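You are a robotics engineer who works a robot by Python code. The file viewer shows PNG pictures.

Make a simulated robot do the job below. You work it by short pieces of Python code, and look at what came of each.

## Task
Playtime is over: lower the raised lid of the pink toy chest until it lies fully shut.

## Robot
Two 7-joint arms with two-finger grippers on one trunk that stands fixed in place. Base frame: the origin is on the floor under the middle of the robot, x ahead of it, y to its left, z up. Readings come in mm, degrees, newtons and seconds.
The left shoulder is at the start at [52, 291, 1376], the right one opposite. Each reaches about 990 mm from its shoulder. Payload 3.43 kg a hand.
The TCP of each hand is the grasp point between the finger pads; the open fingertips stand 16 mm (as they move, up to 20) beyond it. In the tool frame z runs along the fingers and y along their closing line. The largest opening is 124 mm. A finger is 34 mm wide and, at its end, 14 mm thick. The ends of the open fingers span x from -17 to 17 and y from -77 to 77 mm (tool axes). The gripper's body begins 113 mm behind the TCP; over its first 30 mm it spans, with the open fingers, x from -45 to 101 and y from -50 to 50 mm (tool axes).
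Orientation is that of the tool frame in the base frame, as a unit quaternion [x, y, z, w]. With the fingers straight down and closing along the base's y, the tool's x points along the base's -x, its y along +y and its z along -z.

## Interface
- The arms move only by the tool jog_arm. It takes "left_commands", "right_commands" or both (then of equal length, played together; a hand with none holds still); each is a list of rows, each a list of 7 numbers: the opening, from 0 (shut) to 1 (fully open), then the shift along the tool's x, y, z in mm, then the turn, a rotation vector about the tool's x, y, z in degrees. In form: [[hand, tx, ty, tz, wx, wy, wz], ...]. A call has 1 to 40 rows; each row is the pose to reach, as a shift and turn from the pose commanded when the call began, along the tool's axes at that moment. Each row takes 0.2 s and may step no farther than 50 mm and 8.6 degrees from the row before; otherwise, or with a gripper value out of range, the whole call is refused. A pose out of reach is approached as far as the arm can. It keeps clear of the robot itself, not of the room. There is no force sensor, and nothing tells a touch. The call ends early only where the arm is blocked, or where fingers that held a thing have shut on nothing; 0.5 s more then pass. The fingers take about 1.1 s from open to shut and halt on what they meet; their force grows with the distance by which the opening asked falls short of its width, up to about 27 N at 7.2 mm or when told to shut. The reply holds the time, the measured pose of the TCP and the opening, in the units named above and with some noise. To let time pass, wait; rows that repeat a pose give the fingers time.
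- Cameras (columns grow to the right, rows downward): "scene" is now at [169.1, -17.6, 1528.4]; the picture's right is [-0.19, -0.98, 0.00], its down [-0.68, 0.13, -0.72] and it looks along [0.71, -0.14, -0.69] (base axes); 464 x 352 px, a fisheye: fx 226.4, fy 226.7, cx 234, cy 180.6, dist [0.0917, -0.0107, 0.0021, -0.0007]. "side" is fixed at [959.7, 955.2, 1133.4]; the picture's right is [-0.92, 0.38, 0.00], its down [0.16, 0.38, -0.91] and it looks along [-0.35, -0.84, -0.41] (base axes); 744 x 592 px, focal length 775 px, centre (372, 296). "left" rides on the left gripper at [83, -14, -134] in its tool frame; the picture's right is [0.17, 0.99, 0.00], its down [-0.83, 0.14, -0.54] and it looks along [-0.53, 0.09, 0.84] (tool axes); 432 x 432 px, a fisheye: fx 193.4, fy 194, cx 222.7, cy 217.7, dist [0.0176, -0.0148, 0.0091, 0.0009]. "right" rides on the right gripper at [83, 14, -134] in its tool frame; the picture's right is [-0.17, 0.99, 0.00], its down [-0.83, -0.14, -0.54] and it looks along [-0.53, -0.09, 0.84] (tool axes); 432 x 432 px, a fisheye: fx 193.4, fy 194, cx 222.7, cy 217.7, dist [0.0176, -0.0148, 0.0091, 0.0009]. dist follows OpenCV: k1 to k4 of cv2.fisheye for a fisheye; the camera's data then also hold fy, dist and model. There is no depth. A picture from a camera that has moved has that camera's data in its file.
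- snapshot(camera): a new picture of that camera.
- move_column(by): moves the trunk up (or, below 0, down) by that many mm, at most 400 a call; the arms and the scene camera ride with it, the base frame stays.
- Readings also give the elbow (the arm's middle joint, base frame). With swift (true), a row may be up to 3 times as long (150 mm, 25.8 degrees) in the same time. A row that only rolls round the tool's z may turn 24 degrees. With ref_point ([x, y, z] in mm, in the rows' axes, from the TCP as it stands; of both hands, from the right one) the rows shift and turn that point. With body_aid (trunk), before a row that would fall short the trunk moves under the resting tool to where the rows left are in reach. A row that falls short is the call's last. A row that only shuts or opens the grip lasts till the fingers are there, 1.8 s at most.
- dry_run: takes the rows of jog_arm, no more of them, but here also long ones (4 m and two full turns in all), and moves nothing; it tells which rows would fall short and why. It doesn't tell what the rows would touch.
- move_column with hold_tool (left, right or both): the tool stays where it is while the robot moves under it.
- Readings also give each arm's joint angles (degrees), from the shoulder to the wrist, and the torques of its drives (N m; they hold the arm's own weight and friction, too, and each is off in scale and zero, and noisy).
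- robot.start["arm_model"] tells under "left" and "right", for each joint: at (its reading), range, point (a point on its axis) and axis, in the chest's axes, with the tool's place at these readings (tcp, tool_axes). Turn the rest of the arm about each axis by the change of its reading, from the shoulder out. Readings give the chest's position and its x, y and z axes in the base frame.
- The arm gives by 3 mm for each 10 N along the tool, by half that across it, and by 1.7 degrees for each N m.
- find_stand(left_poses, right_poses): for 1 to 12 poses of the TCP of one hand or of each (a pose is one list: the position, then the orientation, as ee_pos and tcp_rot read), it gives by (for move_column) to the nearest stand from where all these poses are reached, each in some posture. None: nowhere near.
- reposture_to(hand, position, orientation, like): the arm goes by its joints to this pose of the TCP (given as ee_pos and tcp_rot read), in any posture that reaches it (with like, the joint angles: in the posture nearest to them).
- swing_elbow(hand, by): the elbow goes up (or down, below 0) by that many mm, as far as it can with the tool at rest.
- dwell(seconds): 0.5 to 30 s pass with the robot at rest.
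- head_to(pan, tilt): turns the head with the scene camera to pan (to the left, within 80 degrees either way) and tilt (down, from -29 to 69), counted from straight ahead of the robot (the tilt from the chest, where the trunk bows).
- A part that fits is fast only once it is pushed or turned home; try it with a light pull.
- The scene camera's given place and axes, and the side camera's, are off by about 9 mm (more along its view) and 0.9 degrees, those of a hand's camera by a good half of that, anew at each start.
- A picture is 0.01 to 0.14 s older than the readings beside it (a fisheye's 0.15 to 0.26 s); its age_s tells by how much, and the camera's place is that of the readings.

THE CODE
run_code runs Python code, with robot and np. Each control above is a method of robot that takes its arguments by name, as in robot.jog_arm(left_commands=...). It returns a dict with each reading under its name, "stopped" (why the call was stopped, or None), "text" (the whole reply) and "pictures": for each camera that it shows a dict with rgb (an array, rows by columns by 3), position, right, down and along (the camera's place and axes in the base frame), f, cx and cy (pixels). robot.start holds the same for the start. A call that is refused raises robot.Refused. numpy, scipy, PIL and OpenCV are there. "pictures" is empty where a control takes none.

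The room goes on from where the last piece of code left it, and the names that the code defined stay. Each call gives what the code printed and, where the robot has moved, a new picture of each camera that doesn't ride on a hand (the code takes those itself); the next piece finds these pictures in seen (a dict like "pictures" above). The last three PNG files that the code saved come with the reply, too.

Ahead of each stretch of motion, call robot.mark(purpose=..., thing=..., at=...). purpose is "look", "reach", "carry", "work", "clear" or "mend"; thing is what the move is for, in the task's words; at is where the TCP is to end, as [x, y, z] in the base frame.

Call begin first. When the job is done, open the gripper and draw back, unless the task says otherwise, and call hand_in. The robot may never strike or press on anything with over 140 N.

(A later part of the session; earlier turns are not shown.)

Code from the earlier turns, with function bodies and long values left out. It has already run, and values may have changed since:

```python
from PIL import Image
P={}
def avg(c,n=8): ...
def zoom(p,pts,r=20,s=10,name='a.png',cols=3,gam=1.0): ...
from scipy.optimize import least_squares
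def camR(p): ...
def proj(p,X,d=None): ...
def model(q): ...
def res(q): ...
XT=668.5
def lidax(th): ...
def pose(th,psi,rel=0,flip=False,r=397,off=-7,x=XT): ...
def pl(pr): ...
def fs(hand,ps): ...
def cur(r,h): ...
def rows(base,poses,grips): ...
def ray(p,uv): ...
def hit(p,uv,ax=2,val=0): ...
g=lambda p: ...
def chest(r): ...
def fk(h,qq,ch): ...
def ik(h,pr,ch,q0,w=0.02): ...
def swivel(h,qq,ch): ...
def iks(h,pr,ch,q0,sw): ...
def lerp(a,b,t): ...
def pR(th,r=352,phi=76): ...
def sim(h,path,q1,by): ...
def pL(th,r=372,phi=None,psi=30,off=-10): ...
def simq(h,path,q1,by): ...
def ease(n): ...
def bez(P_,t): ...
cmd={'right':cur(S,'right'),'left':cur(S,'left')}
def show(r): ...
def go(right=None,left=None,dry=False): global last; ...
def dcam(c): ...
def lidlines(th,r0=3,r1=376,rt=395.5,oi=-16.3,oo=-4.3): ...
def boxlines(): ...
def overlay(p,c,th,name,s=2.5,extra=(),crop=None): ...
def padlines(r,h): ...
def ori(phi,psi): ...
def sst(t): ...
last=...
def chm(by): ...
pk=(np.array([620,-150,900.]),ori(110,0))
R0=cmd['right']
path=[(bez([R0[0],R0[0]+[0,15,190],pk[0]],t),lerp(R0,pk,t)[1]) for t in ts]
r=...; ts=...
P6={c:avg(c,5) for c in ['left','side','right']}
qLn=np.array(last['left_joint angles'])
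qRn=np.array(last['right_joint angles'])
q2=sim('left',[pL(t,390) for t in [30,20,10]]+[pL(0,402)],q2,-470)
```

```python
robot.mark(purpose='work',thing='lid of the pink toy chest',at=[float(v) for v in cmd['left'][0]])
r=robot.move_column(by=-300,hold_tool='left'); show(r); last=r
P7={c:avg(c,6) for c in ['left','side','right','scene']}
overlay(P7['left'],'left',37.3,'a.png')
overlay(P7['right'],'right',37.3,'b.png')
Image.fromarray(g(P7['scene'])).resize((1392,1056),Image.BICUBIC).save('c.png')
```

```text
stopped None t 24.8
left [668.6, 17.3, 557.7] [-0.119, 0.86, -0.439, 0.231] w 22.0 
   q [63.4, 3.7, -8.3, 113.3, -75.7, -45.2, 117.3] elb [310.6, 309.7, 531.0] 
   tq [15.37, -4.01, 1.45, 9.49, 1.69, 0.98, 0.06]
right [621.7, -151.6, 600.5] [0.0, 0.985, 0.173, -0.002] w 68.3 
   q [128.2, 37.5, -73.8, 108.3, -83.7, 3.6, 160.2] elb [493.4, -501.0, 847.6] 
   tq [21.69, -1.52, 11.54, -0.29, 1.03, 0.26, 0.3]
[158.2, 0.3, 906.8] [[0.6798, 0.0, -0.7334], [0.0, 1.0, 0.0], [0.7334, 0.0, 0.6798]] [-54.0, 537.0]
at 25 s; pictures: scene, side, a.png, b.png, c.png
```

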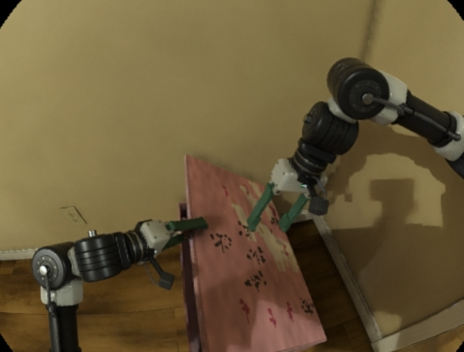

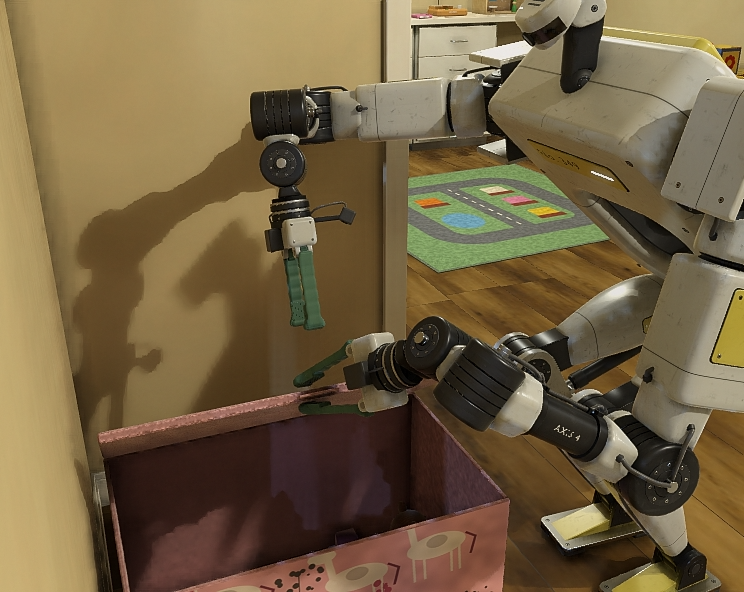

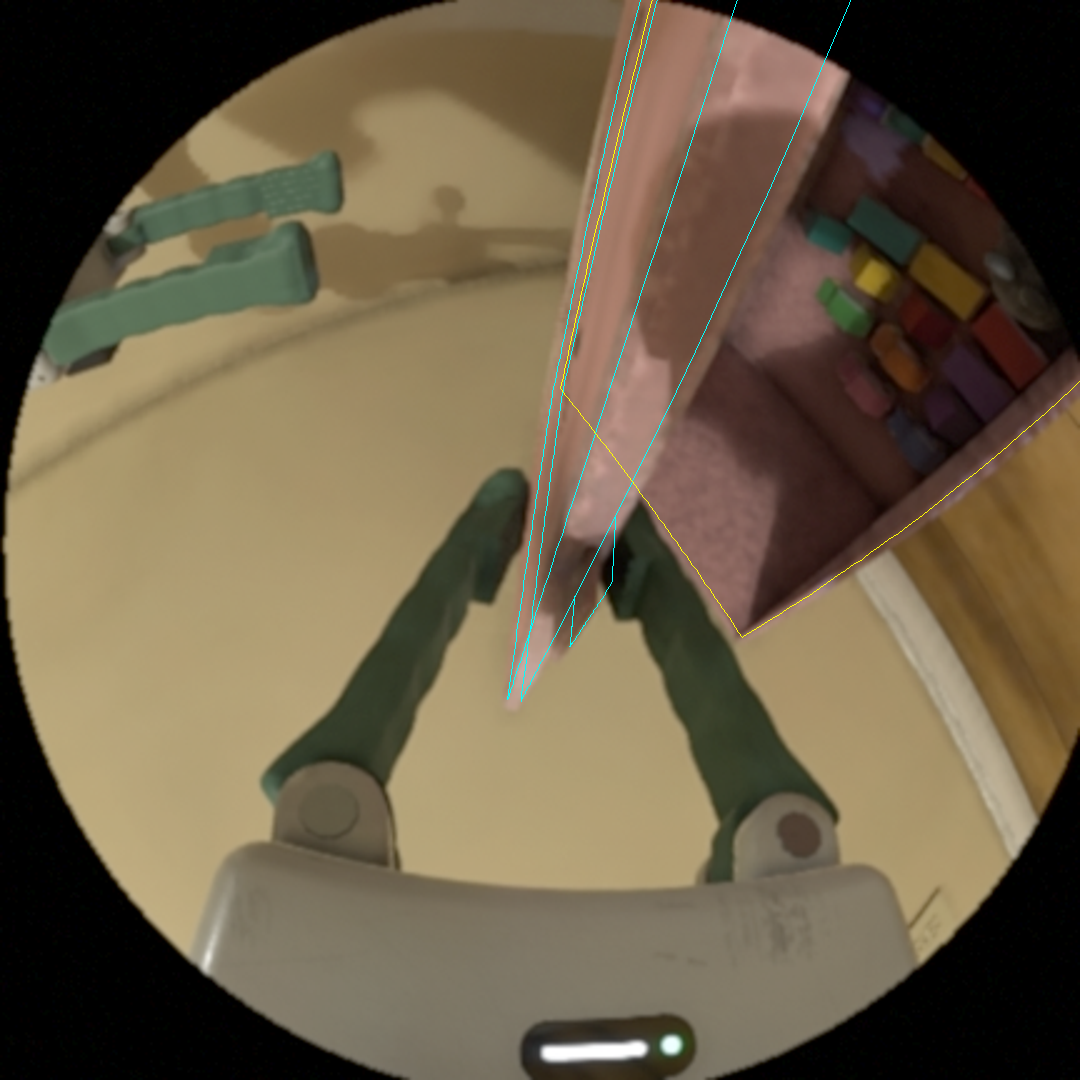

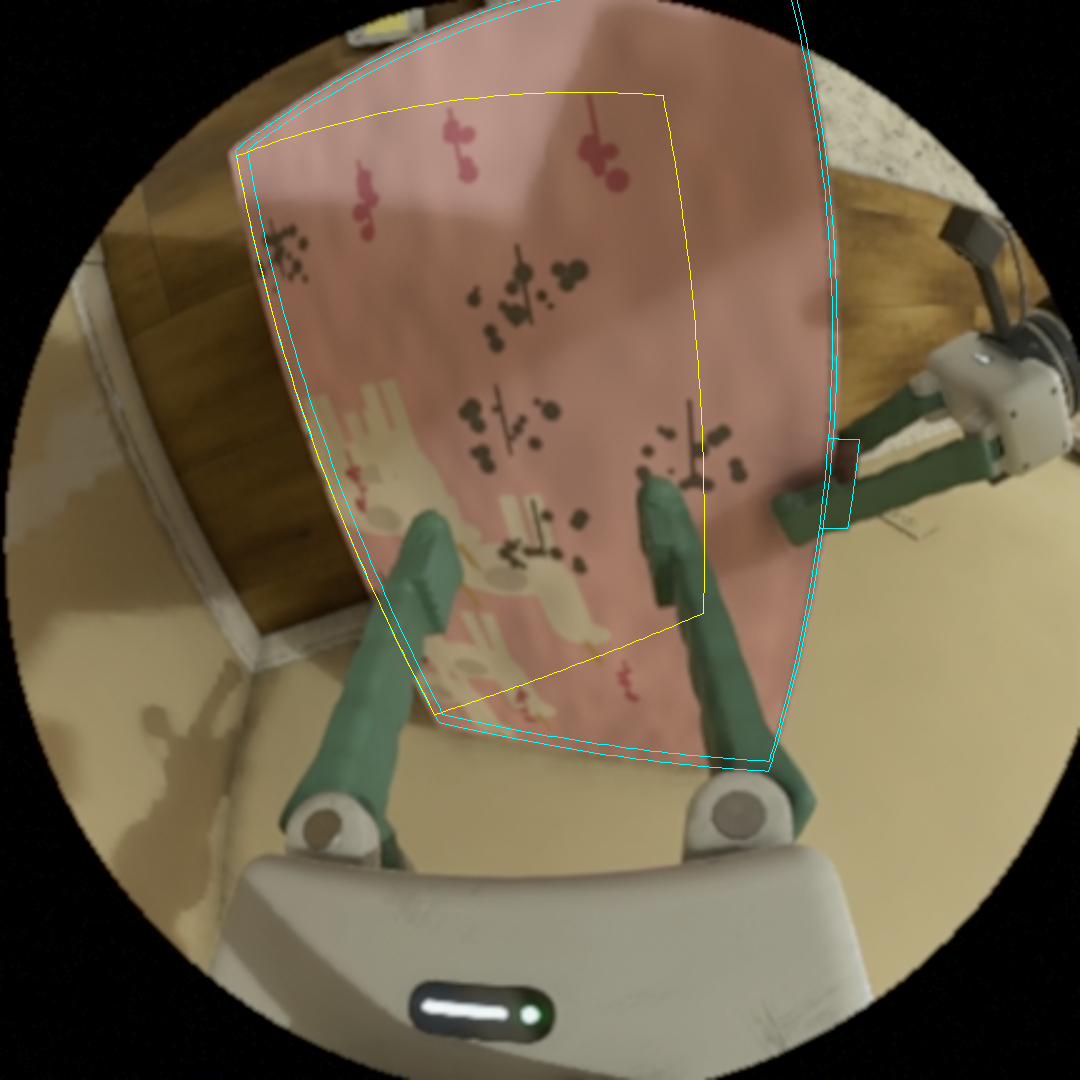

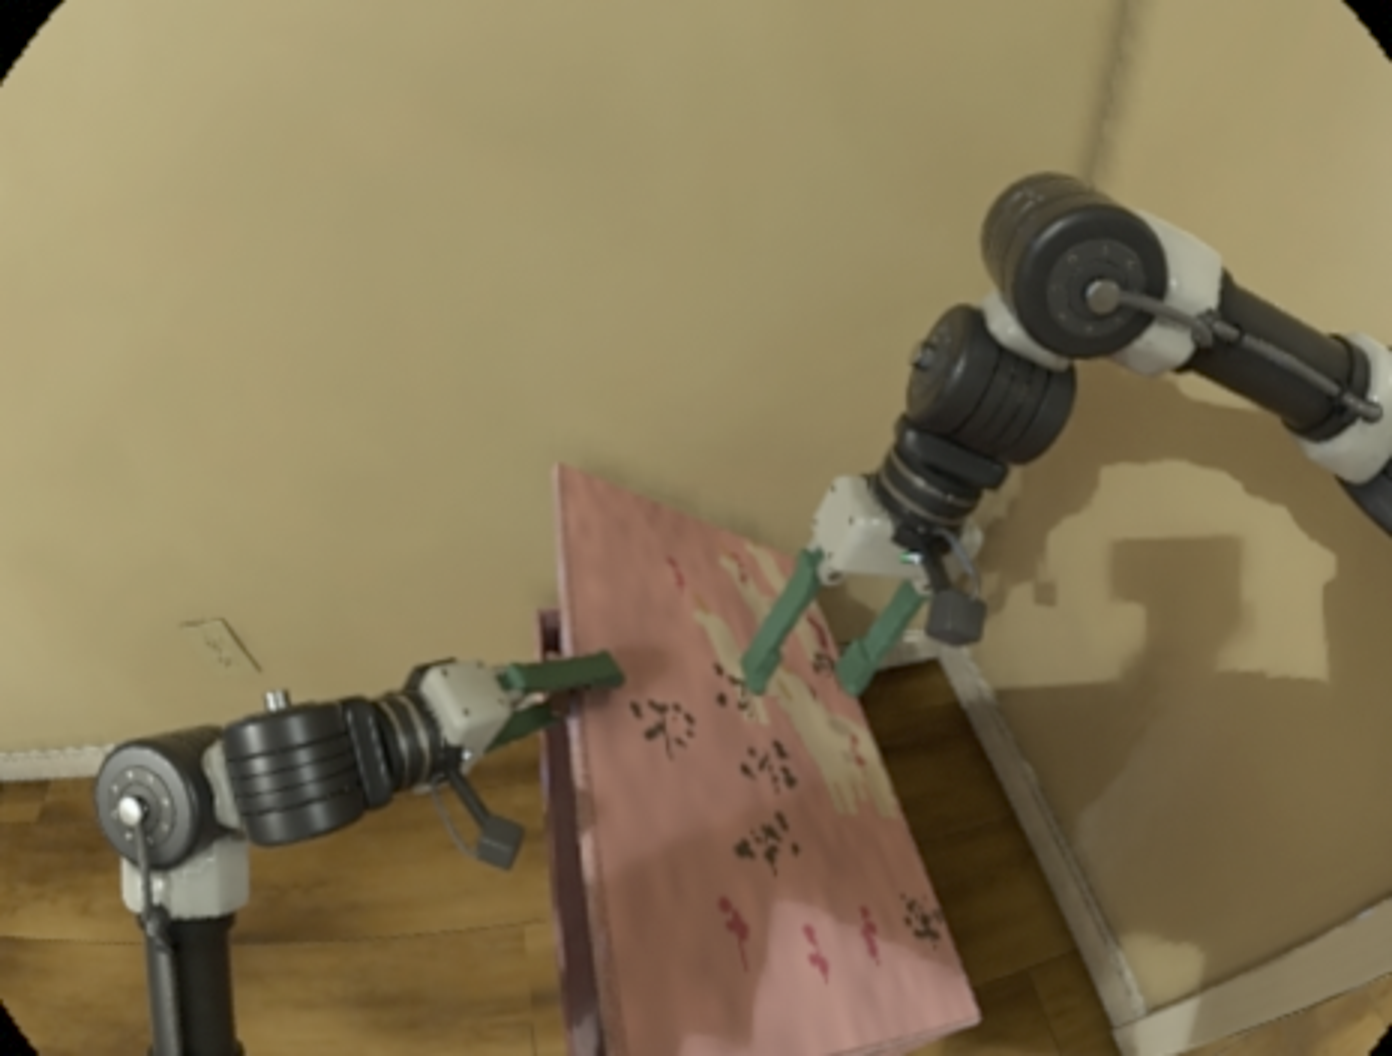

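```python
ts=ease(14)
pathL=[pL(38-32*t,368+20*t,36-33.5*t,off=-8.5) for t in ts]
print(robot.dry_run(left_commands=rows(cmd['left'],pathL+[pL(4,403,1,off=-8.5),pL(0,403,-3,off=-8.5),pL(0,480,-3,off=-12)],0.2))['text'])
robot.mark(purpose='work',thing='lid of the pink toy chest',at=[float(v) for v in pathL[-1][0]])
r=go(left=(pathL,22/124))
P8={c:avg(c,6) for c in ['left','side','right','scene']}
overlay(P8['left'],'left',5.4,'a.png')
tp=pose(5.4,0,r=386)[0]
ims=[]
for c in ['right','scene','side']:
    u,v=proj(P8[c],tp,dcam(c))[0]; print(c,u,v)
    zoom(P8[c],[(u,v)],name='t.png',cols=1,r=30 if c!='side' else 45,s=9 if c!='side' else 6,gam=0.7); ims.append(Image.open('t.png').copy())
o=Image.new('RGB',(1620,540)); [o.paste(im,(540*i,0)) for i,im in enumerate(ims)]; o.save('t.png')
```

```text
every row is in reach
dry: every row is in reach
left err [ 1.2 -0.7 -2.3] [-0.3  -0.08 -0.16]
stopped None t 28.0
left [669.7, 107.1, 368.8] [-0.178, 0.696, -0.67, 0.186] w 22.0 
   q [56.6, 10.6, -0.9, 61.1, -64.3, 16.4, 76.3] elb [263.6, 361.9, 521.4] 
   tq [14.43, 2.08, 2.75, 11.0, -0.46, 1.56, 0.05]
right [621.8, -151.6, 600.3] [0.0, 0.985, 0.173, -0.003] w 68.3 
   q [128.4, 37.5, -73.7, 108.4, -83.9, 3.7, 160.4] elb [492.4, -503.5, 847.9] 
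   tq [22.16, -0.88, 12.96, 0.28, 0.9, 0.3, 0.32]
[159.5, 0.4, 903.8] [[0.679, 0.0, -0.7341], [0.0, 1.0, 0.0], [0.7341, 0.0, 0.679]] [-54.0, 537.0]
right 293.99273492145244 157.79432868381627
scene 175.12392946525188 265.8512020060423
side 337.52512677193624 529.6784183039183
at 28 s; pictures: scene, side, a.png, t.png
```

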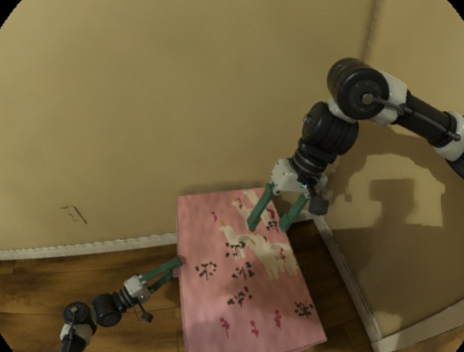

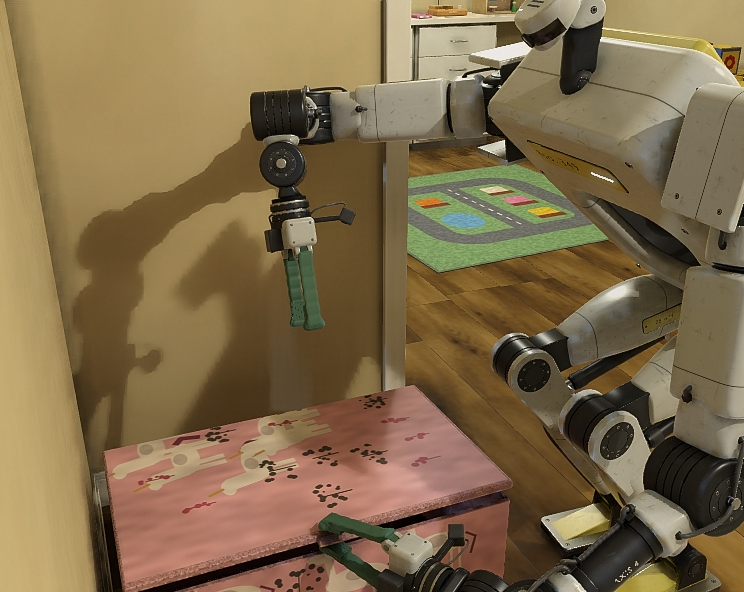

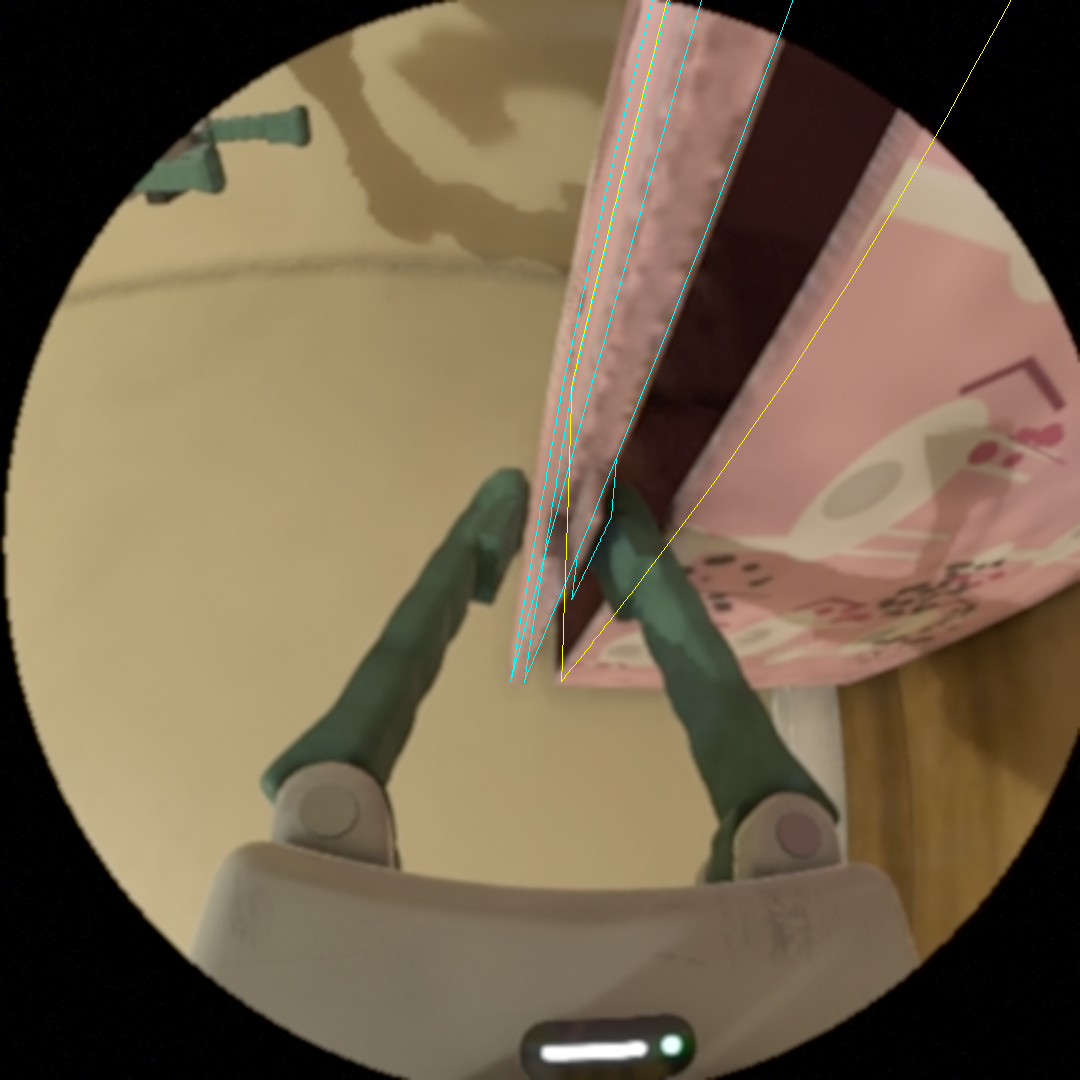

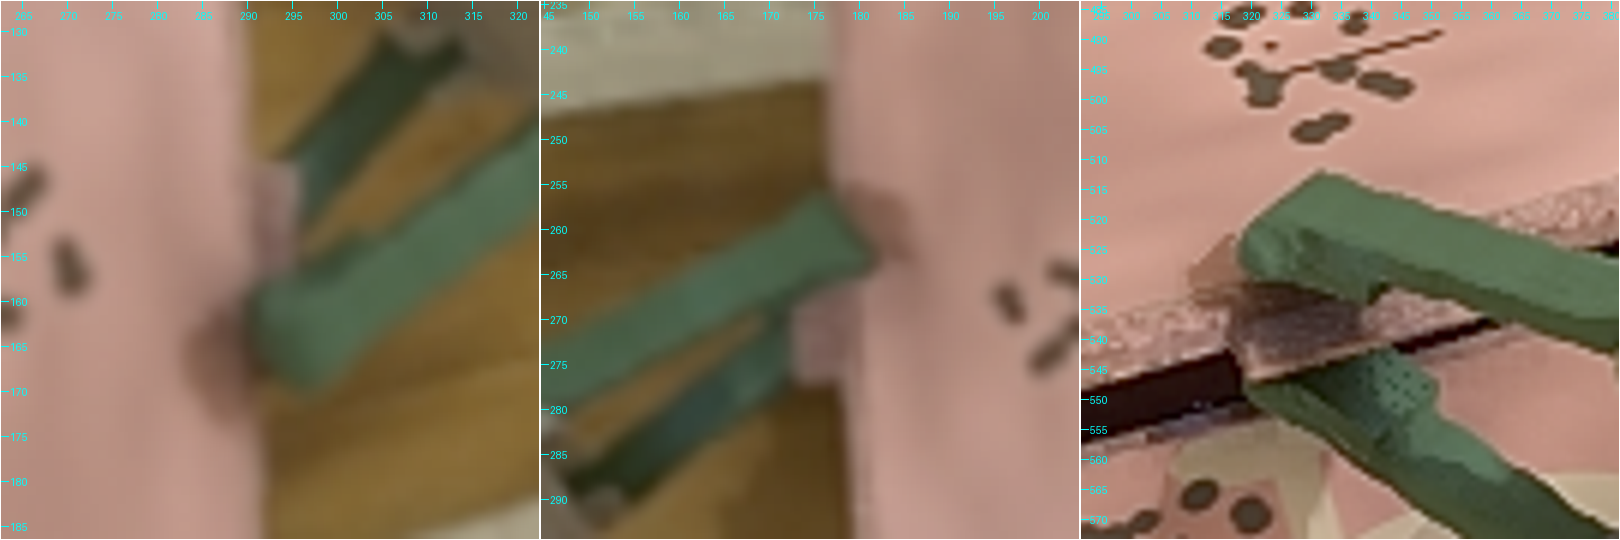

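```python
zoom(P8['left'],[(280,220)],name='a.png',cols=1,r=70,s=7,gam=0.8)
ims=[]
for p in [P['side'],P7['side'],P8['side']]:
    zoom(p,[(325,552)],name='t.png',cols=1,r=40,s=7,gam=0.8); ims.append(Image.open('t.png').copy())
o=Image.new('RGB',(1680,560)); [o.paste(im,(560*i,0)) for i,im in enumerate(ims)]; o.save('t.png')
zoom(P8['left'],[(320,90)],name='b.png',cols=1,r=70,s=7,gam=0.8)
```

```text
at 28 s; pictures: a.png, t.png, b.png
```

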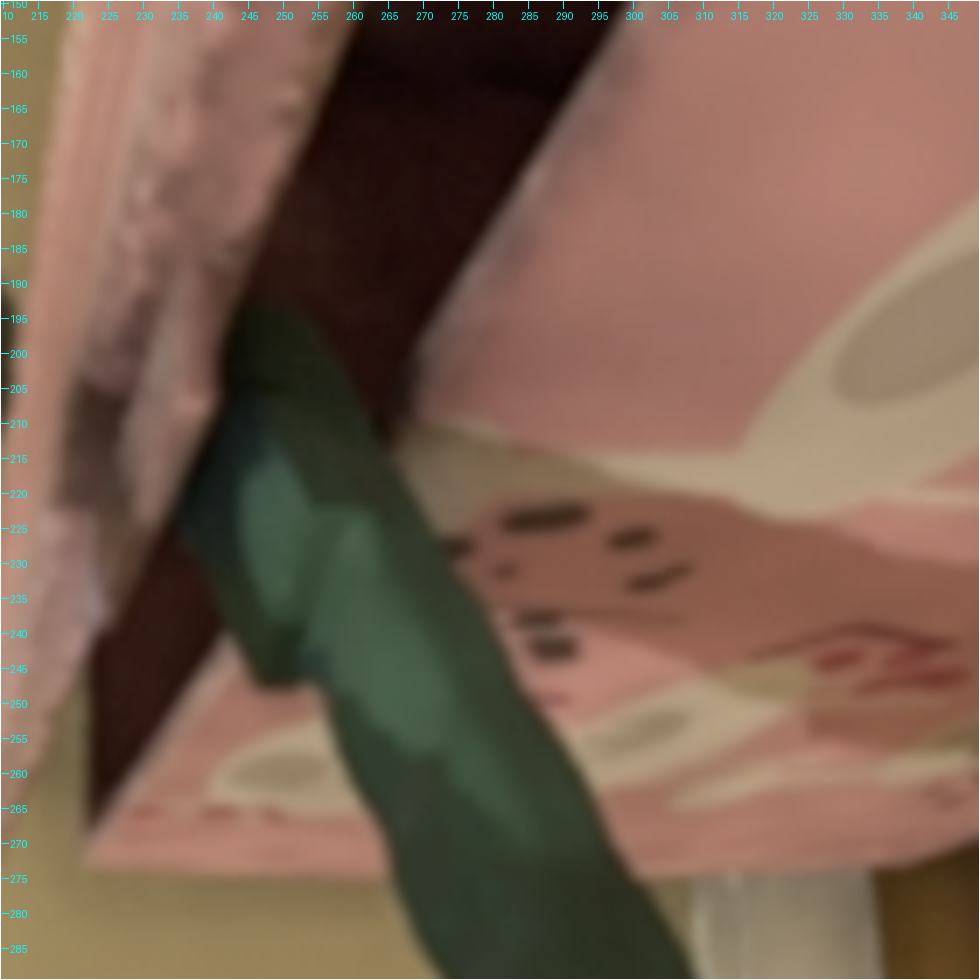

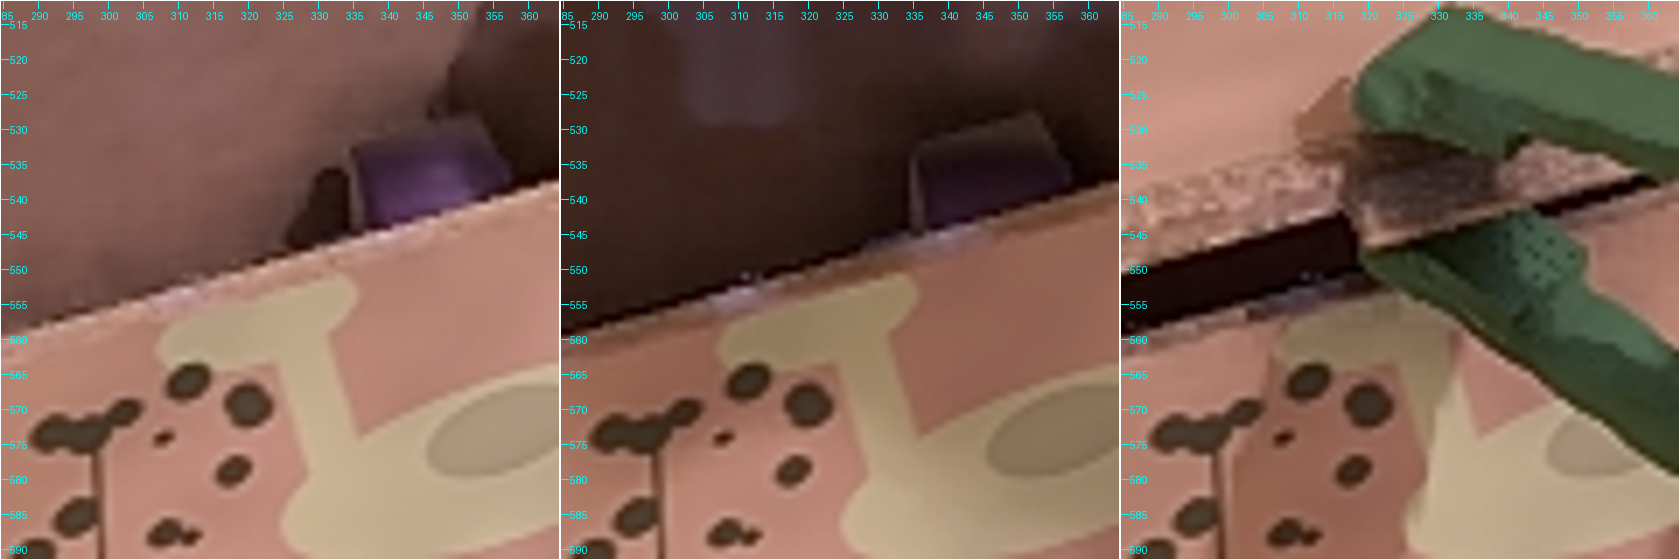

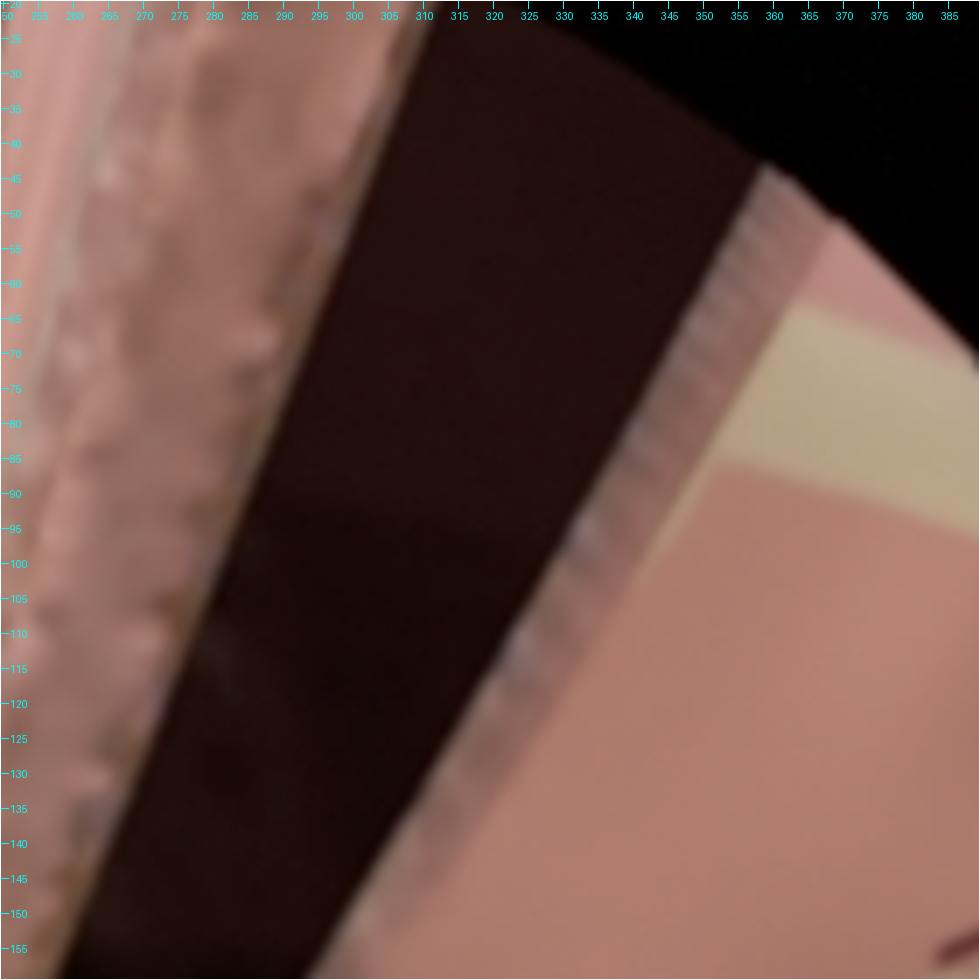

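```python
def tri(o):
    f=lambda X: np.concatenate([proj(p,X,dcam(c))[0]-uv for p,c,uv in o]); s=least_squares(f,[650,90,330]); return s.x.round(1),s.fun.round(1)
for a,b in [((319.8,569.2),(287,223.5)),((317.7,578.5),(300,226.3)),((307.7,574),(281.5,231))]:
    print('wall dot',tri([(P8['side'],'side',a),(P8['left'],'left',b)]))
print('tab near corner',tri([(P8['right'],'right',(295.7,144.5)),(P8['scene'],'scene',(172.7,277)),(P8['left'],'left',(237,208))]))
print('upper tip',tri([(P8['right'],'right',(289.8,161.5)),(P8['scene'],'scene',(181.7,263.7)),(P8['side'],'side',(331.5,513.5)),(P8['left'],'left',(203,187.5))]))
def hitc(p,c,uv,ax,val):
    def f(v):
        X=np.insert(v,ax,val); return proj(p,X,dcam(c))[0]-uv
    return np.insert(least_squares(f,np.delete(hit(p,uv,ax,val),ax)).x,ax,val).round(1)
for y in [93,96]:
    print(y,'rim',[hitc(P8['left'],'left',uv,1,y) for uv in [(364,50),(335,100),(298,157)]],'lid',[hitc(P8['left'],'left',uv,1,y) for uv in [(300.5,50),(281,100),(259,157)]])
```

```text
wall dot (array([695.7,  96.6, 299.2]), array([-0.6, -2. ,  1.1,  1. ]))
wall dot (array([699.5,  96.3, 281.7]), array([-0.7, -1.7,  1. ,  0.9]))
wall dot (array([714.8,  96.8, 296.8]), array([-0.6, -1.9,  1.2,  1.1]))
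tab near corner (array([637.7, 118. , 364.5]), array([ 0.7,  0. , -0.8, -1. ,  0.3, -0.3]))
upper tip (array([669. ,  83.7, 386. ]), array([ 1.5, -0.2, -0.6, -1.5,  0.3, -2.7,  1.7,  0.6]))
93 rim [array([535.4,  93. , 329.1]), array([565.3,  93. , 329.7]), array([609.5,  93. , 331.3])] lid [array([548.1,  93. , 355.8]), array([574.9,  93. , 355.8]), array([616. ,  93. , 355.2])]
96 rim [array([535.4,  96. , 331.1]), array([564.3,  96. , 331.7]), array([606.9,  96. , 333.2])] lid [array([547.7,  96. , 356.9]), array([573.5,  96. , 356.9]), array([613.1,  96. , 356.3])]
at 28 s; pictures: none, as the robot has not moved
```

```python
Rf=ori(-3,30); c0=cmd['left']; print(c0[0])
yz=[(111.5,370.5),(117,369.5),(122,367.5),(124.3,364),(124.5,359.5),(124.5,355),(124.5,351),(124.5,348),(124.5,345),(124.5,342.5),(124.5,340.5)]
pathL=[(np.array([XT,y,z]),lerp(c0,(c0[0],Rf),min(1,(i+1)/9))[1]) for i,(y,z) in enumerate(yz)]
robot.mark(purpose='work',thing='lid of the pink toy chest',at=[float(v) for v in pathL[-1][0]])
r=go(left=(pathL,22/124))
P9={c:avg(c,5) for c in ['left','side']}
Image.fromarray(g(P9['left'])).resize((1080,1080),Image.BICUBIC).save('a.png')
Image.fromarray(g(P9['side'])).crop((80,370,540,592)).resize((1380,666),Image.BICUBIC).save('b.png')
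```

```text
[668.5        107.76298734 371.10360764]
dry: every row is in reach
left err [ 0.1  0.9 -1.6] [ 0.25 -0.06  0.33]
stopped None t 30.4
left [668.6, 125.4, 338.9] [0.189, -0.666, 0.699, -0.181] w 21.4 
   q [64.4, 13.2, -8.6, 40.0, -67.4, 32.1, 67.5] elb [310.7, 375.2, 541.1] 
   tq [15.44, 2.58, 3.03, 7.7, -0.84, 0.8, 0.01]
right [621.7, -151.6, 600.3] [0.0, 0.985, 0.173, -0.003] w 68.3 
   q [128.3, 37.5, -73.7, 108.4, -83.9, 3.7, 160.3] elb [492.4, -503.5, 847.9] 
   tq [21.44, -0.37, 11.49, 0.15, 0.89, 0.24, 0.34]
[159.5, 0.4, 903.8] [[0.6791, 0.0, -0.7341], [0.0, 1.0, 0.0], [0.7341, 0.0, 0.6791]] [-54.0, 537.0]
at 30 s; pictures: scene, side, a.png, b.png
```

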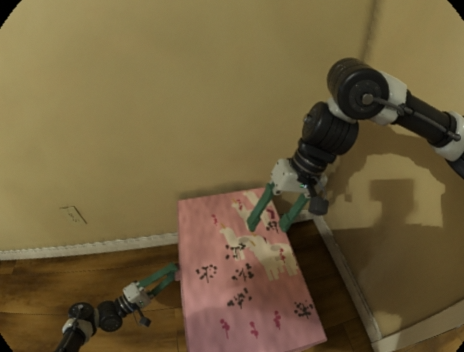

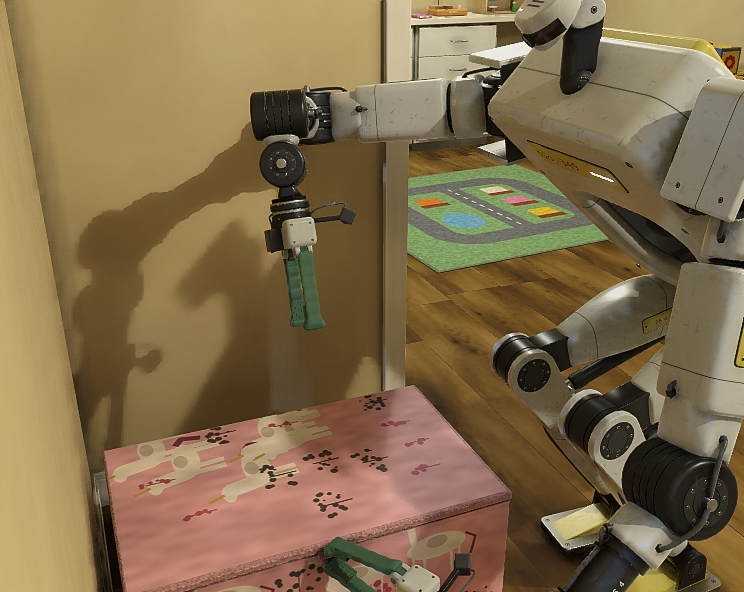

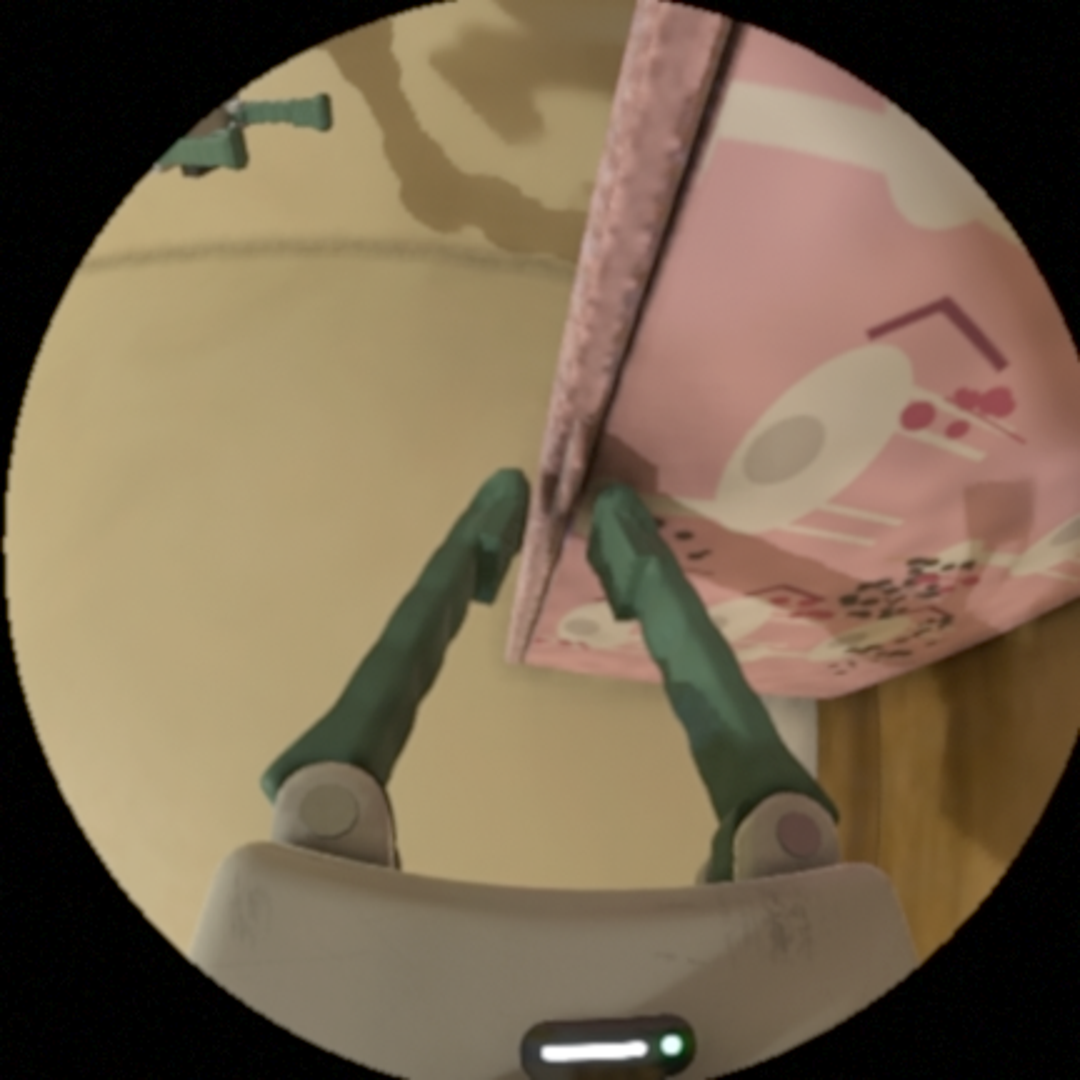

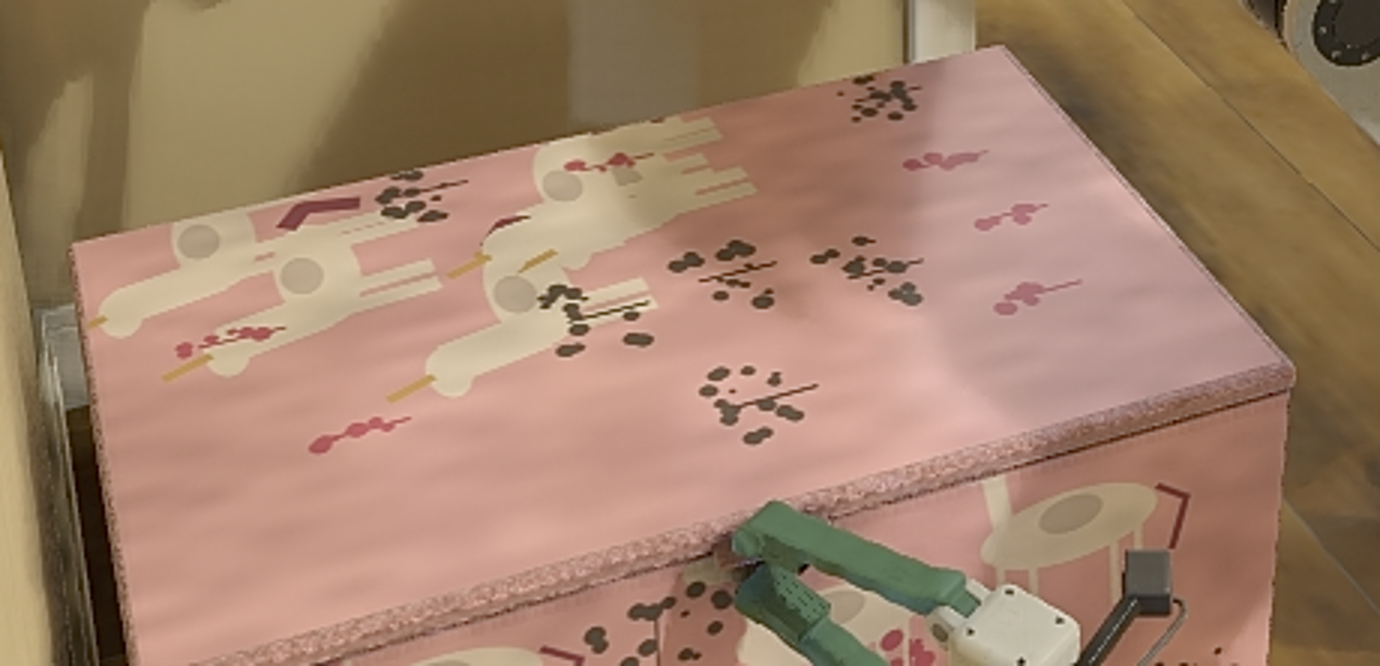

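```python
c0=cmd['left']; end=c0[0]+[-30,125,45]
ts=ease(7)
pathL=[(bez([c0[0],c0[0]+[-15,75,0],end],t),c0[1]) for t in ts]
robot.mark(purpose='clear',thing='lid of the pink toy chest',at=[float(v) for v in end])
r=go(left=(pathL,[0.32,0.48,0.64,0.8,0.95,1,1]))
P10={c:avg(c,4) for c in ['left','right']}
Image.fromarray(g(P10['left'])).resize((1080,1080),Image.BICUBIC).save('a.png')
```

```text
dry: every row is in reach
left err [ 0.5  0.2 -0.4] [ 0.19 -0.17 -0.08]
stopped None t 32.3
left [639.0, 249.7, 385.1] [0.186, -0.666, 0.7, -0.179] w 123.6 
   q [56.5, 27.2, -6.9, 56.4, -68.1, 39.0, 80.0] elb [260.6, 465.8, 557.3] 
   tq [12.59, 8.36, 4.24, 8.08, -0.24, 1.1, -0.03]
right [621.6, -151.7, 600.5] [0.0, 0.985, 0.173, -0.003] w 68.3 
   q [128.4, 37.5, -73.6, 108.4, -83.9, 3.8, 160.4] elb [494.3, -498.7, 847.9] 
   tq [22.08, -0.45, 11.01, -0.57, 1.01, 0.22, 0.17]
[159.4, 0.4, 903.5] [[0.6791, 0.0, -0.7341], [0.0, 1.0, 0.0], [0.7341, 0.0, 0.6791]] [-54.0, 537.0]
at 32 s; pictures: scene, side, a.png
```

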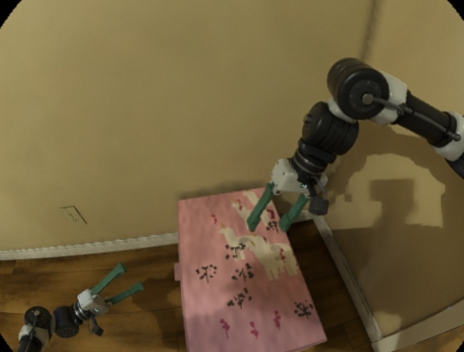

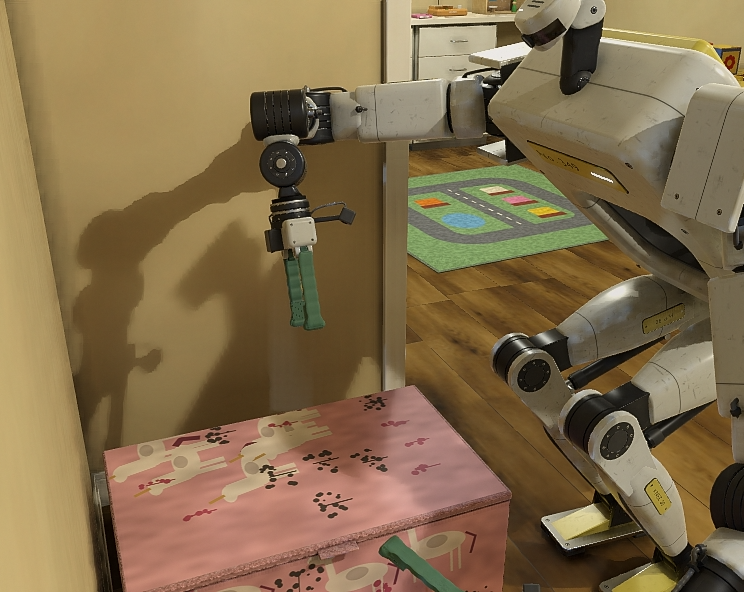

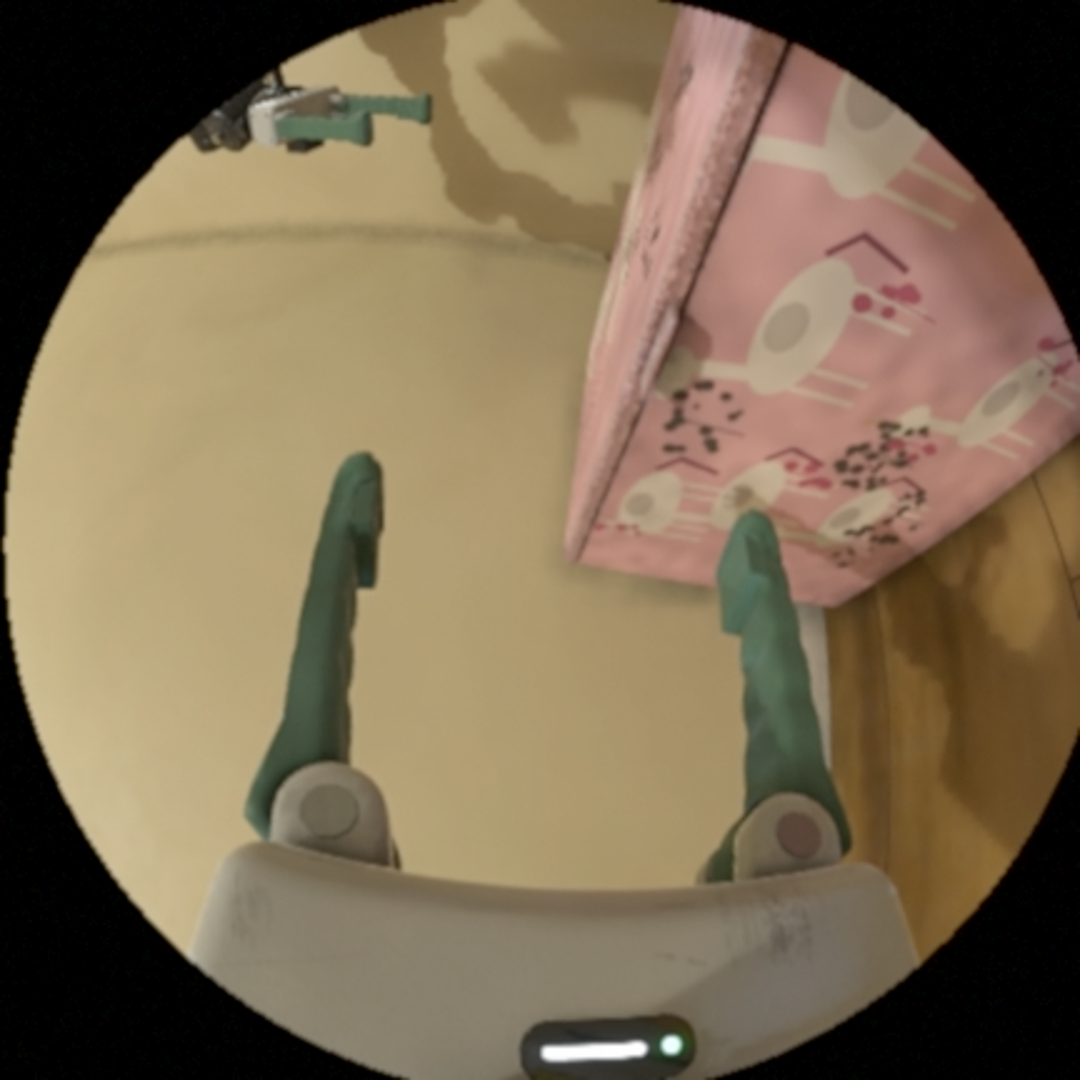

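Request:
hand_in()

```text
Handed in.
```

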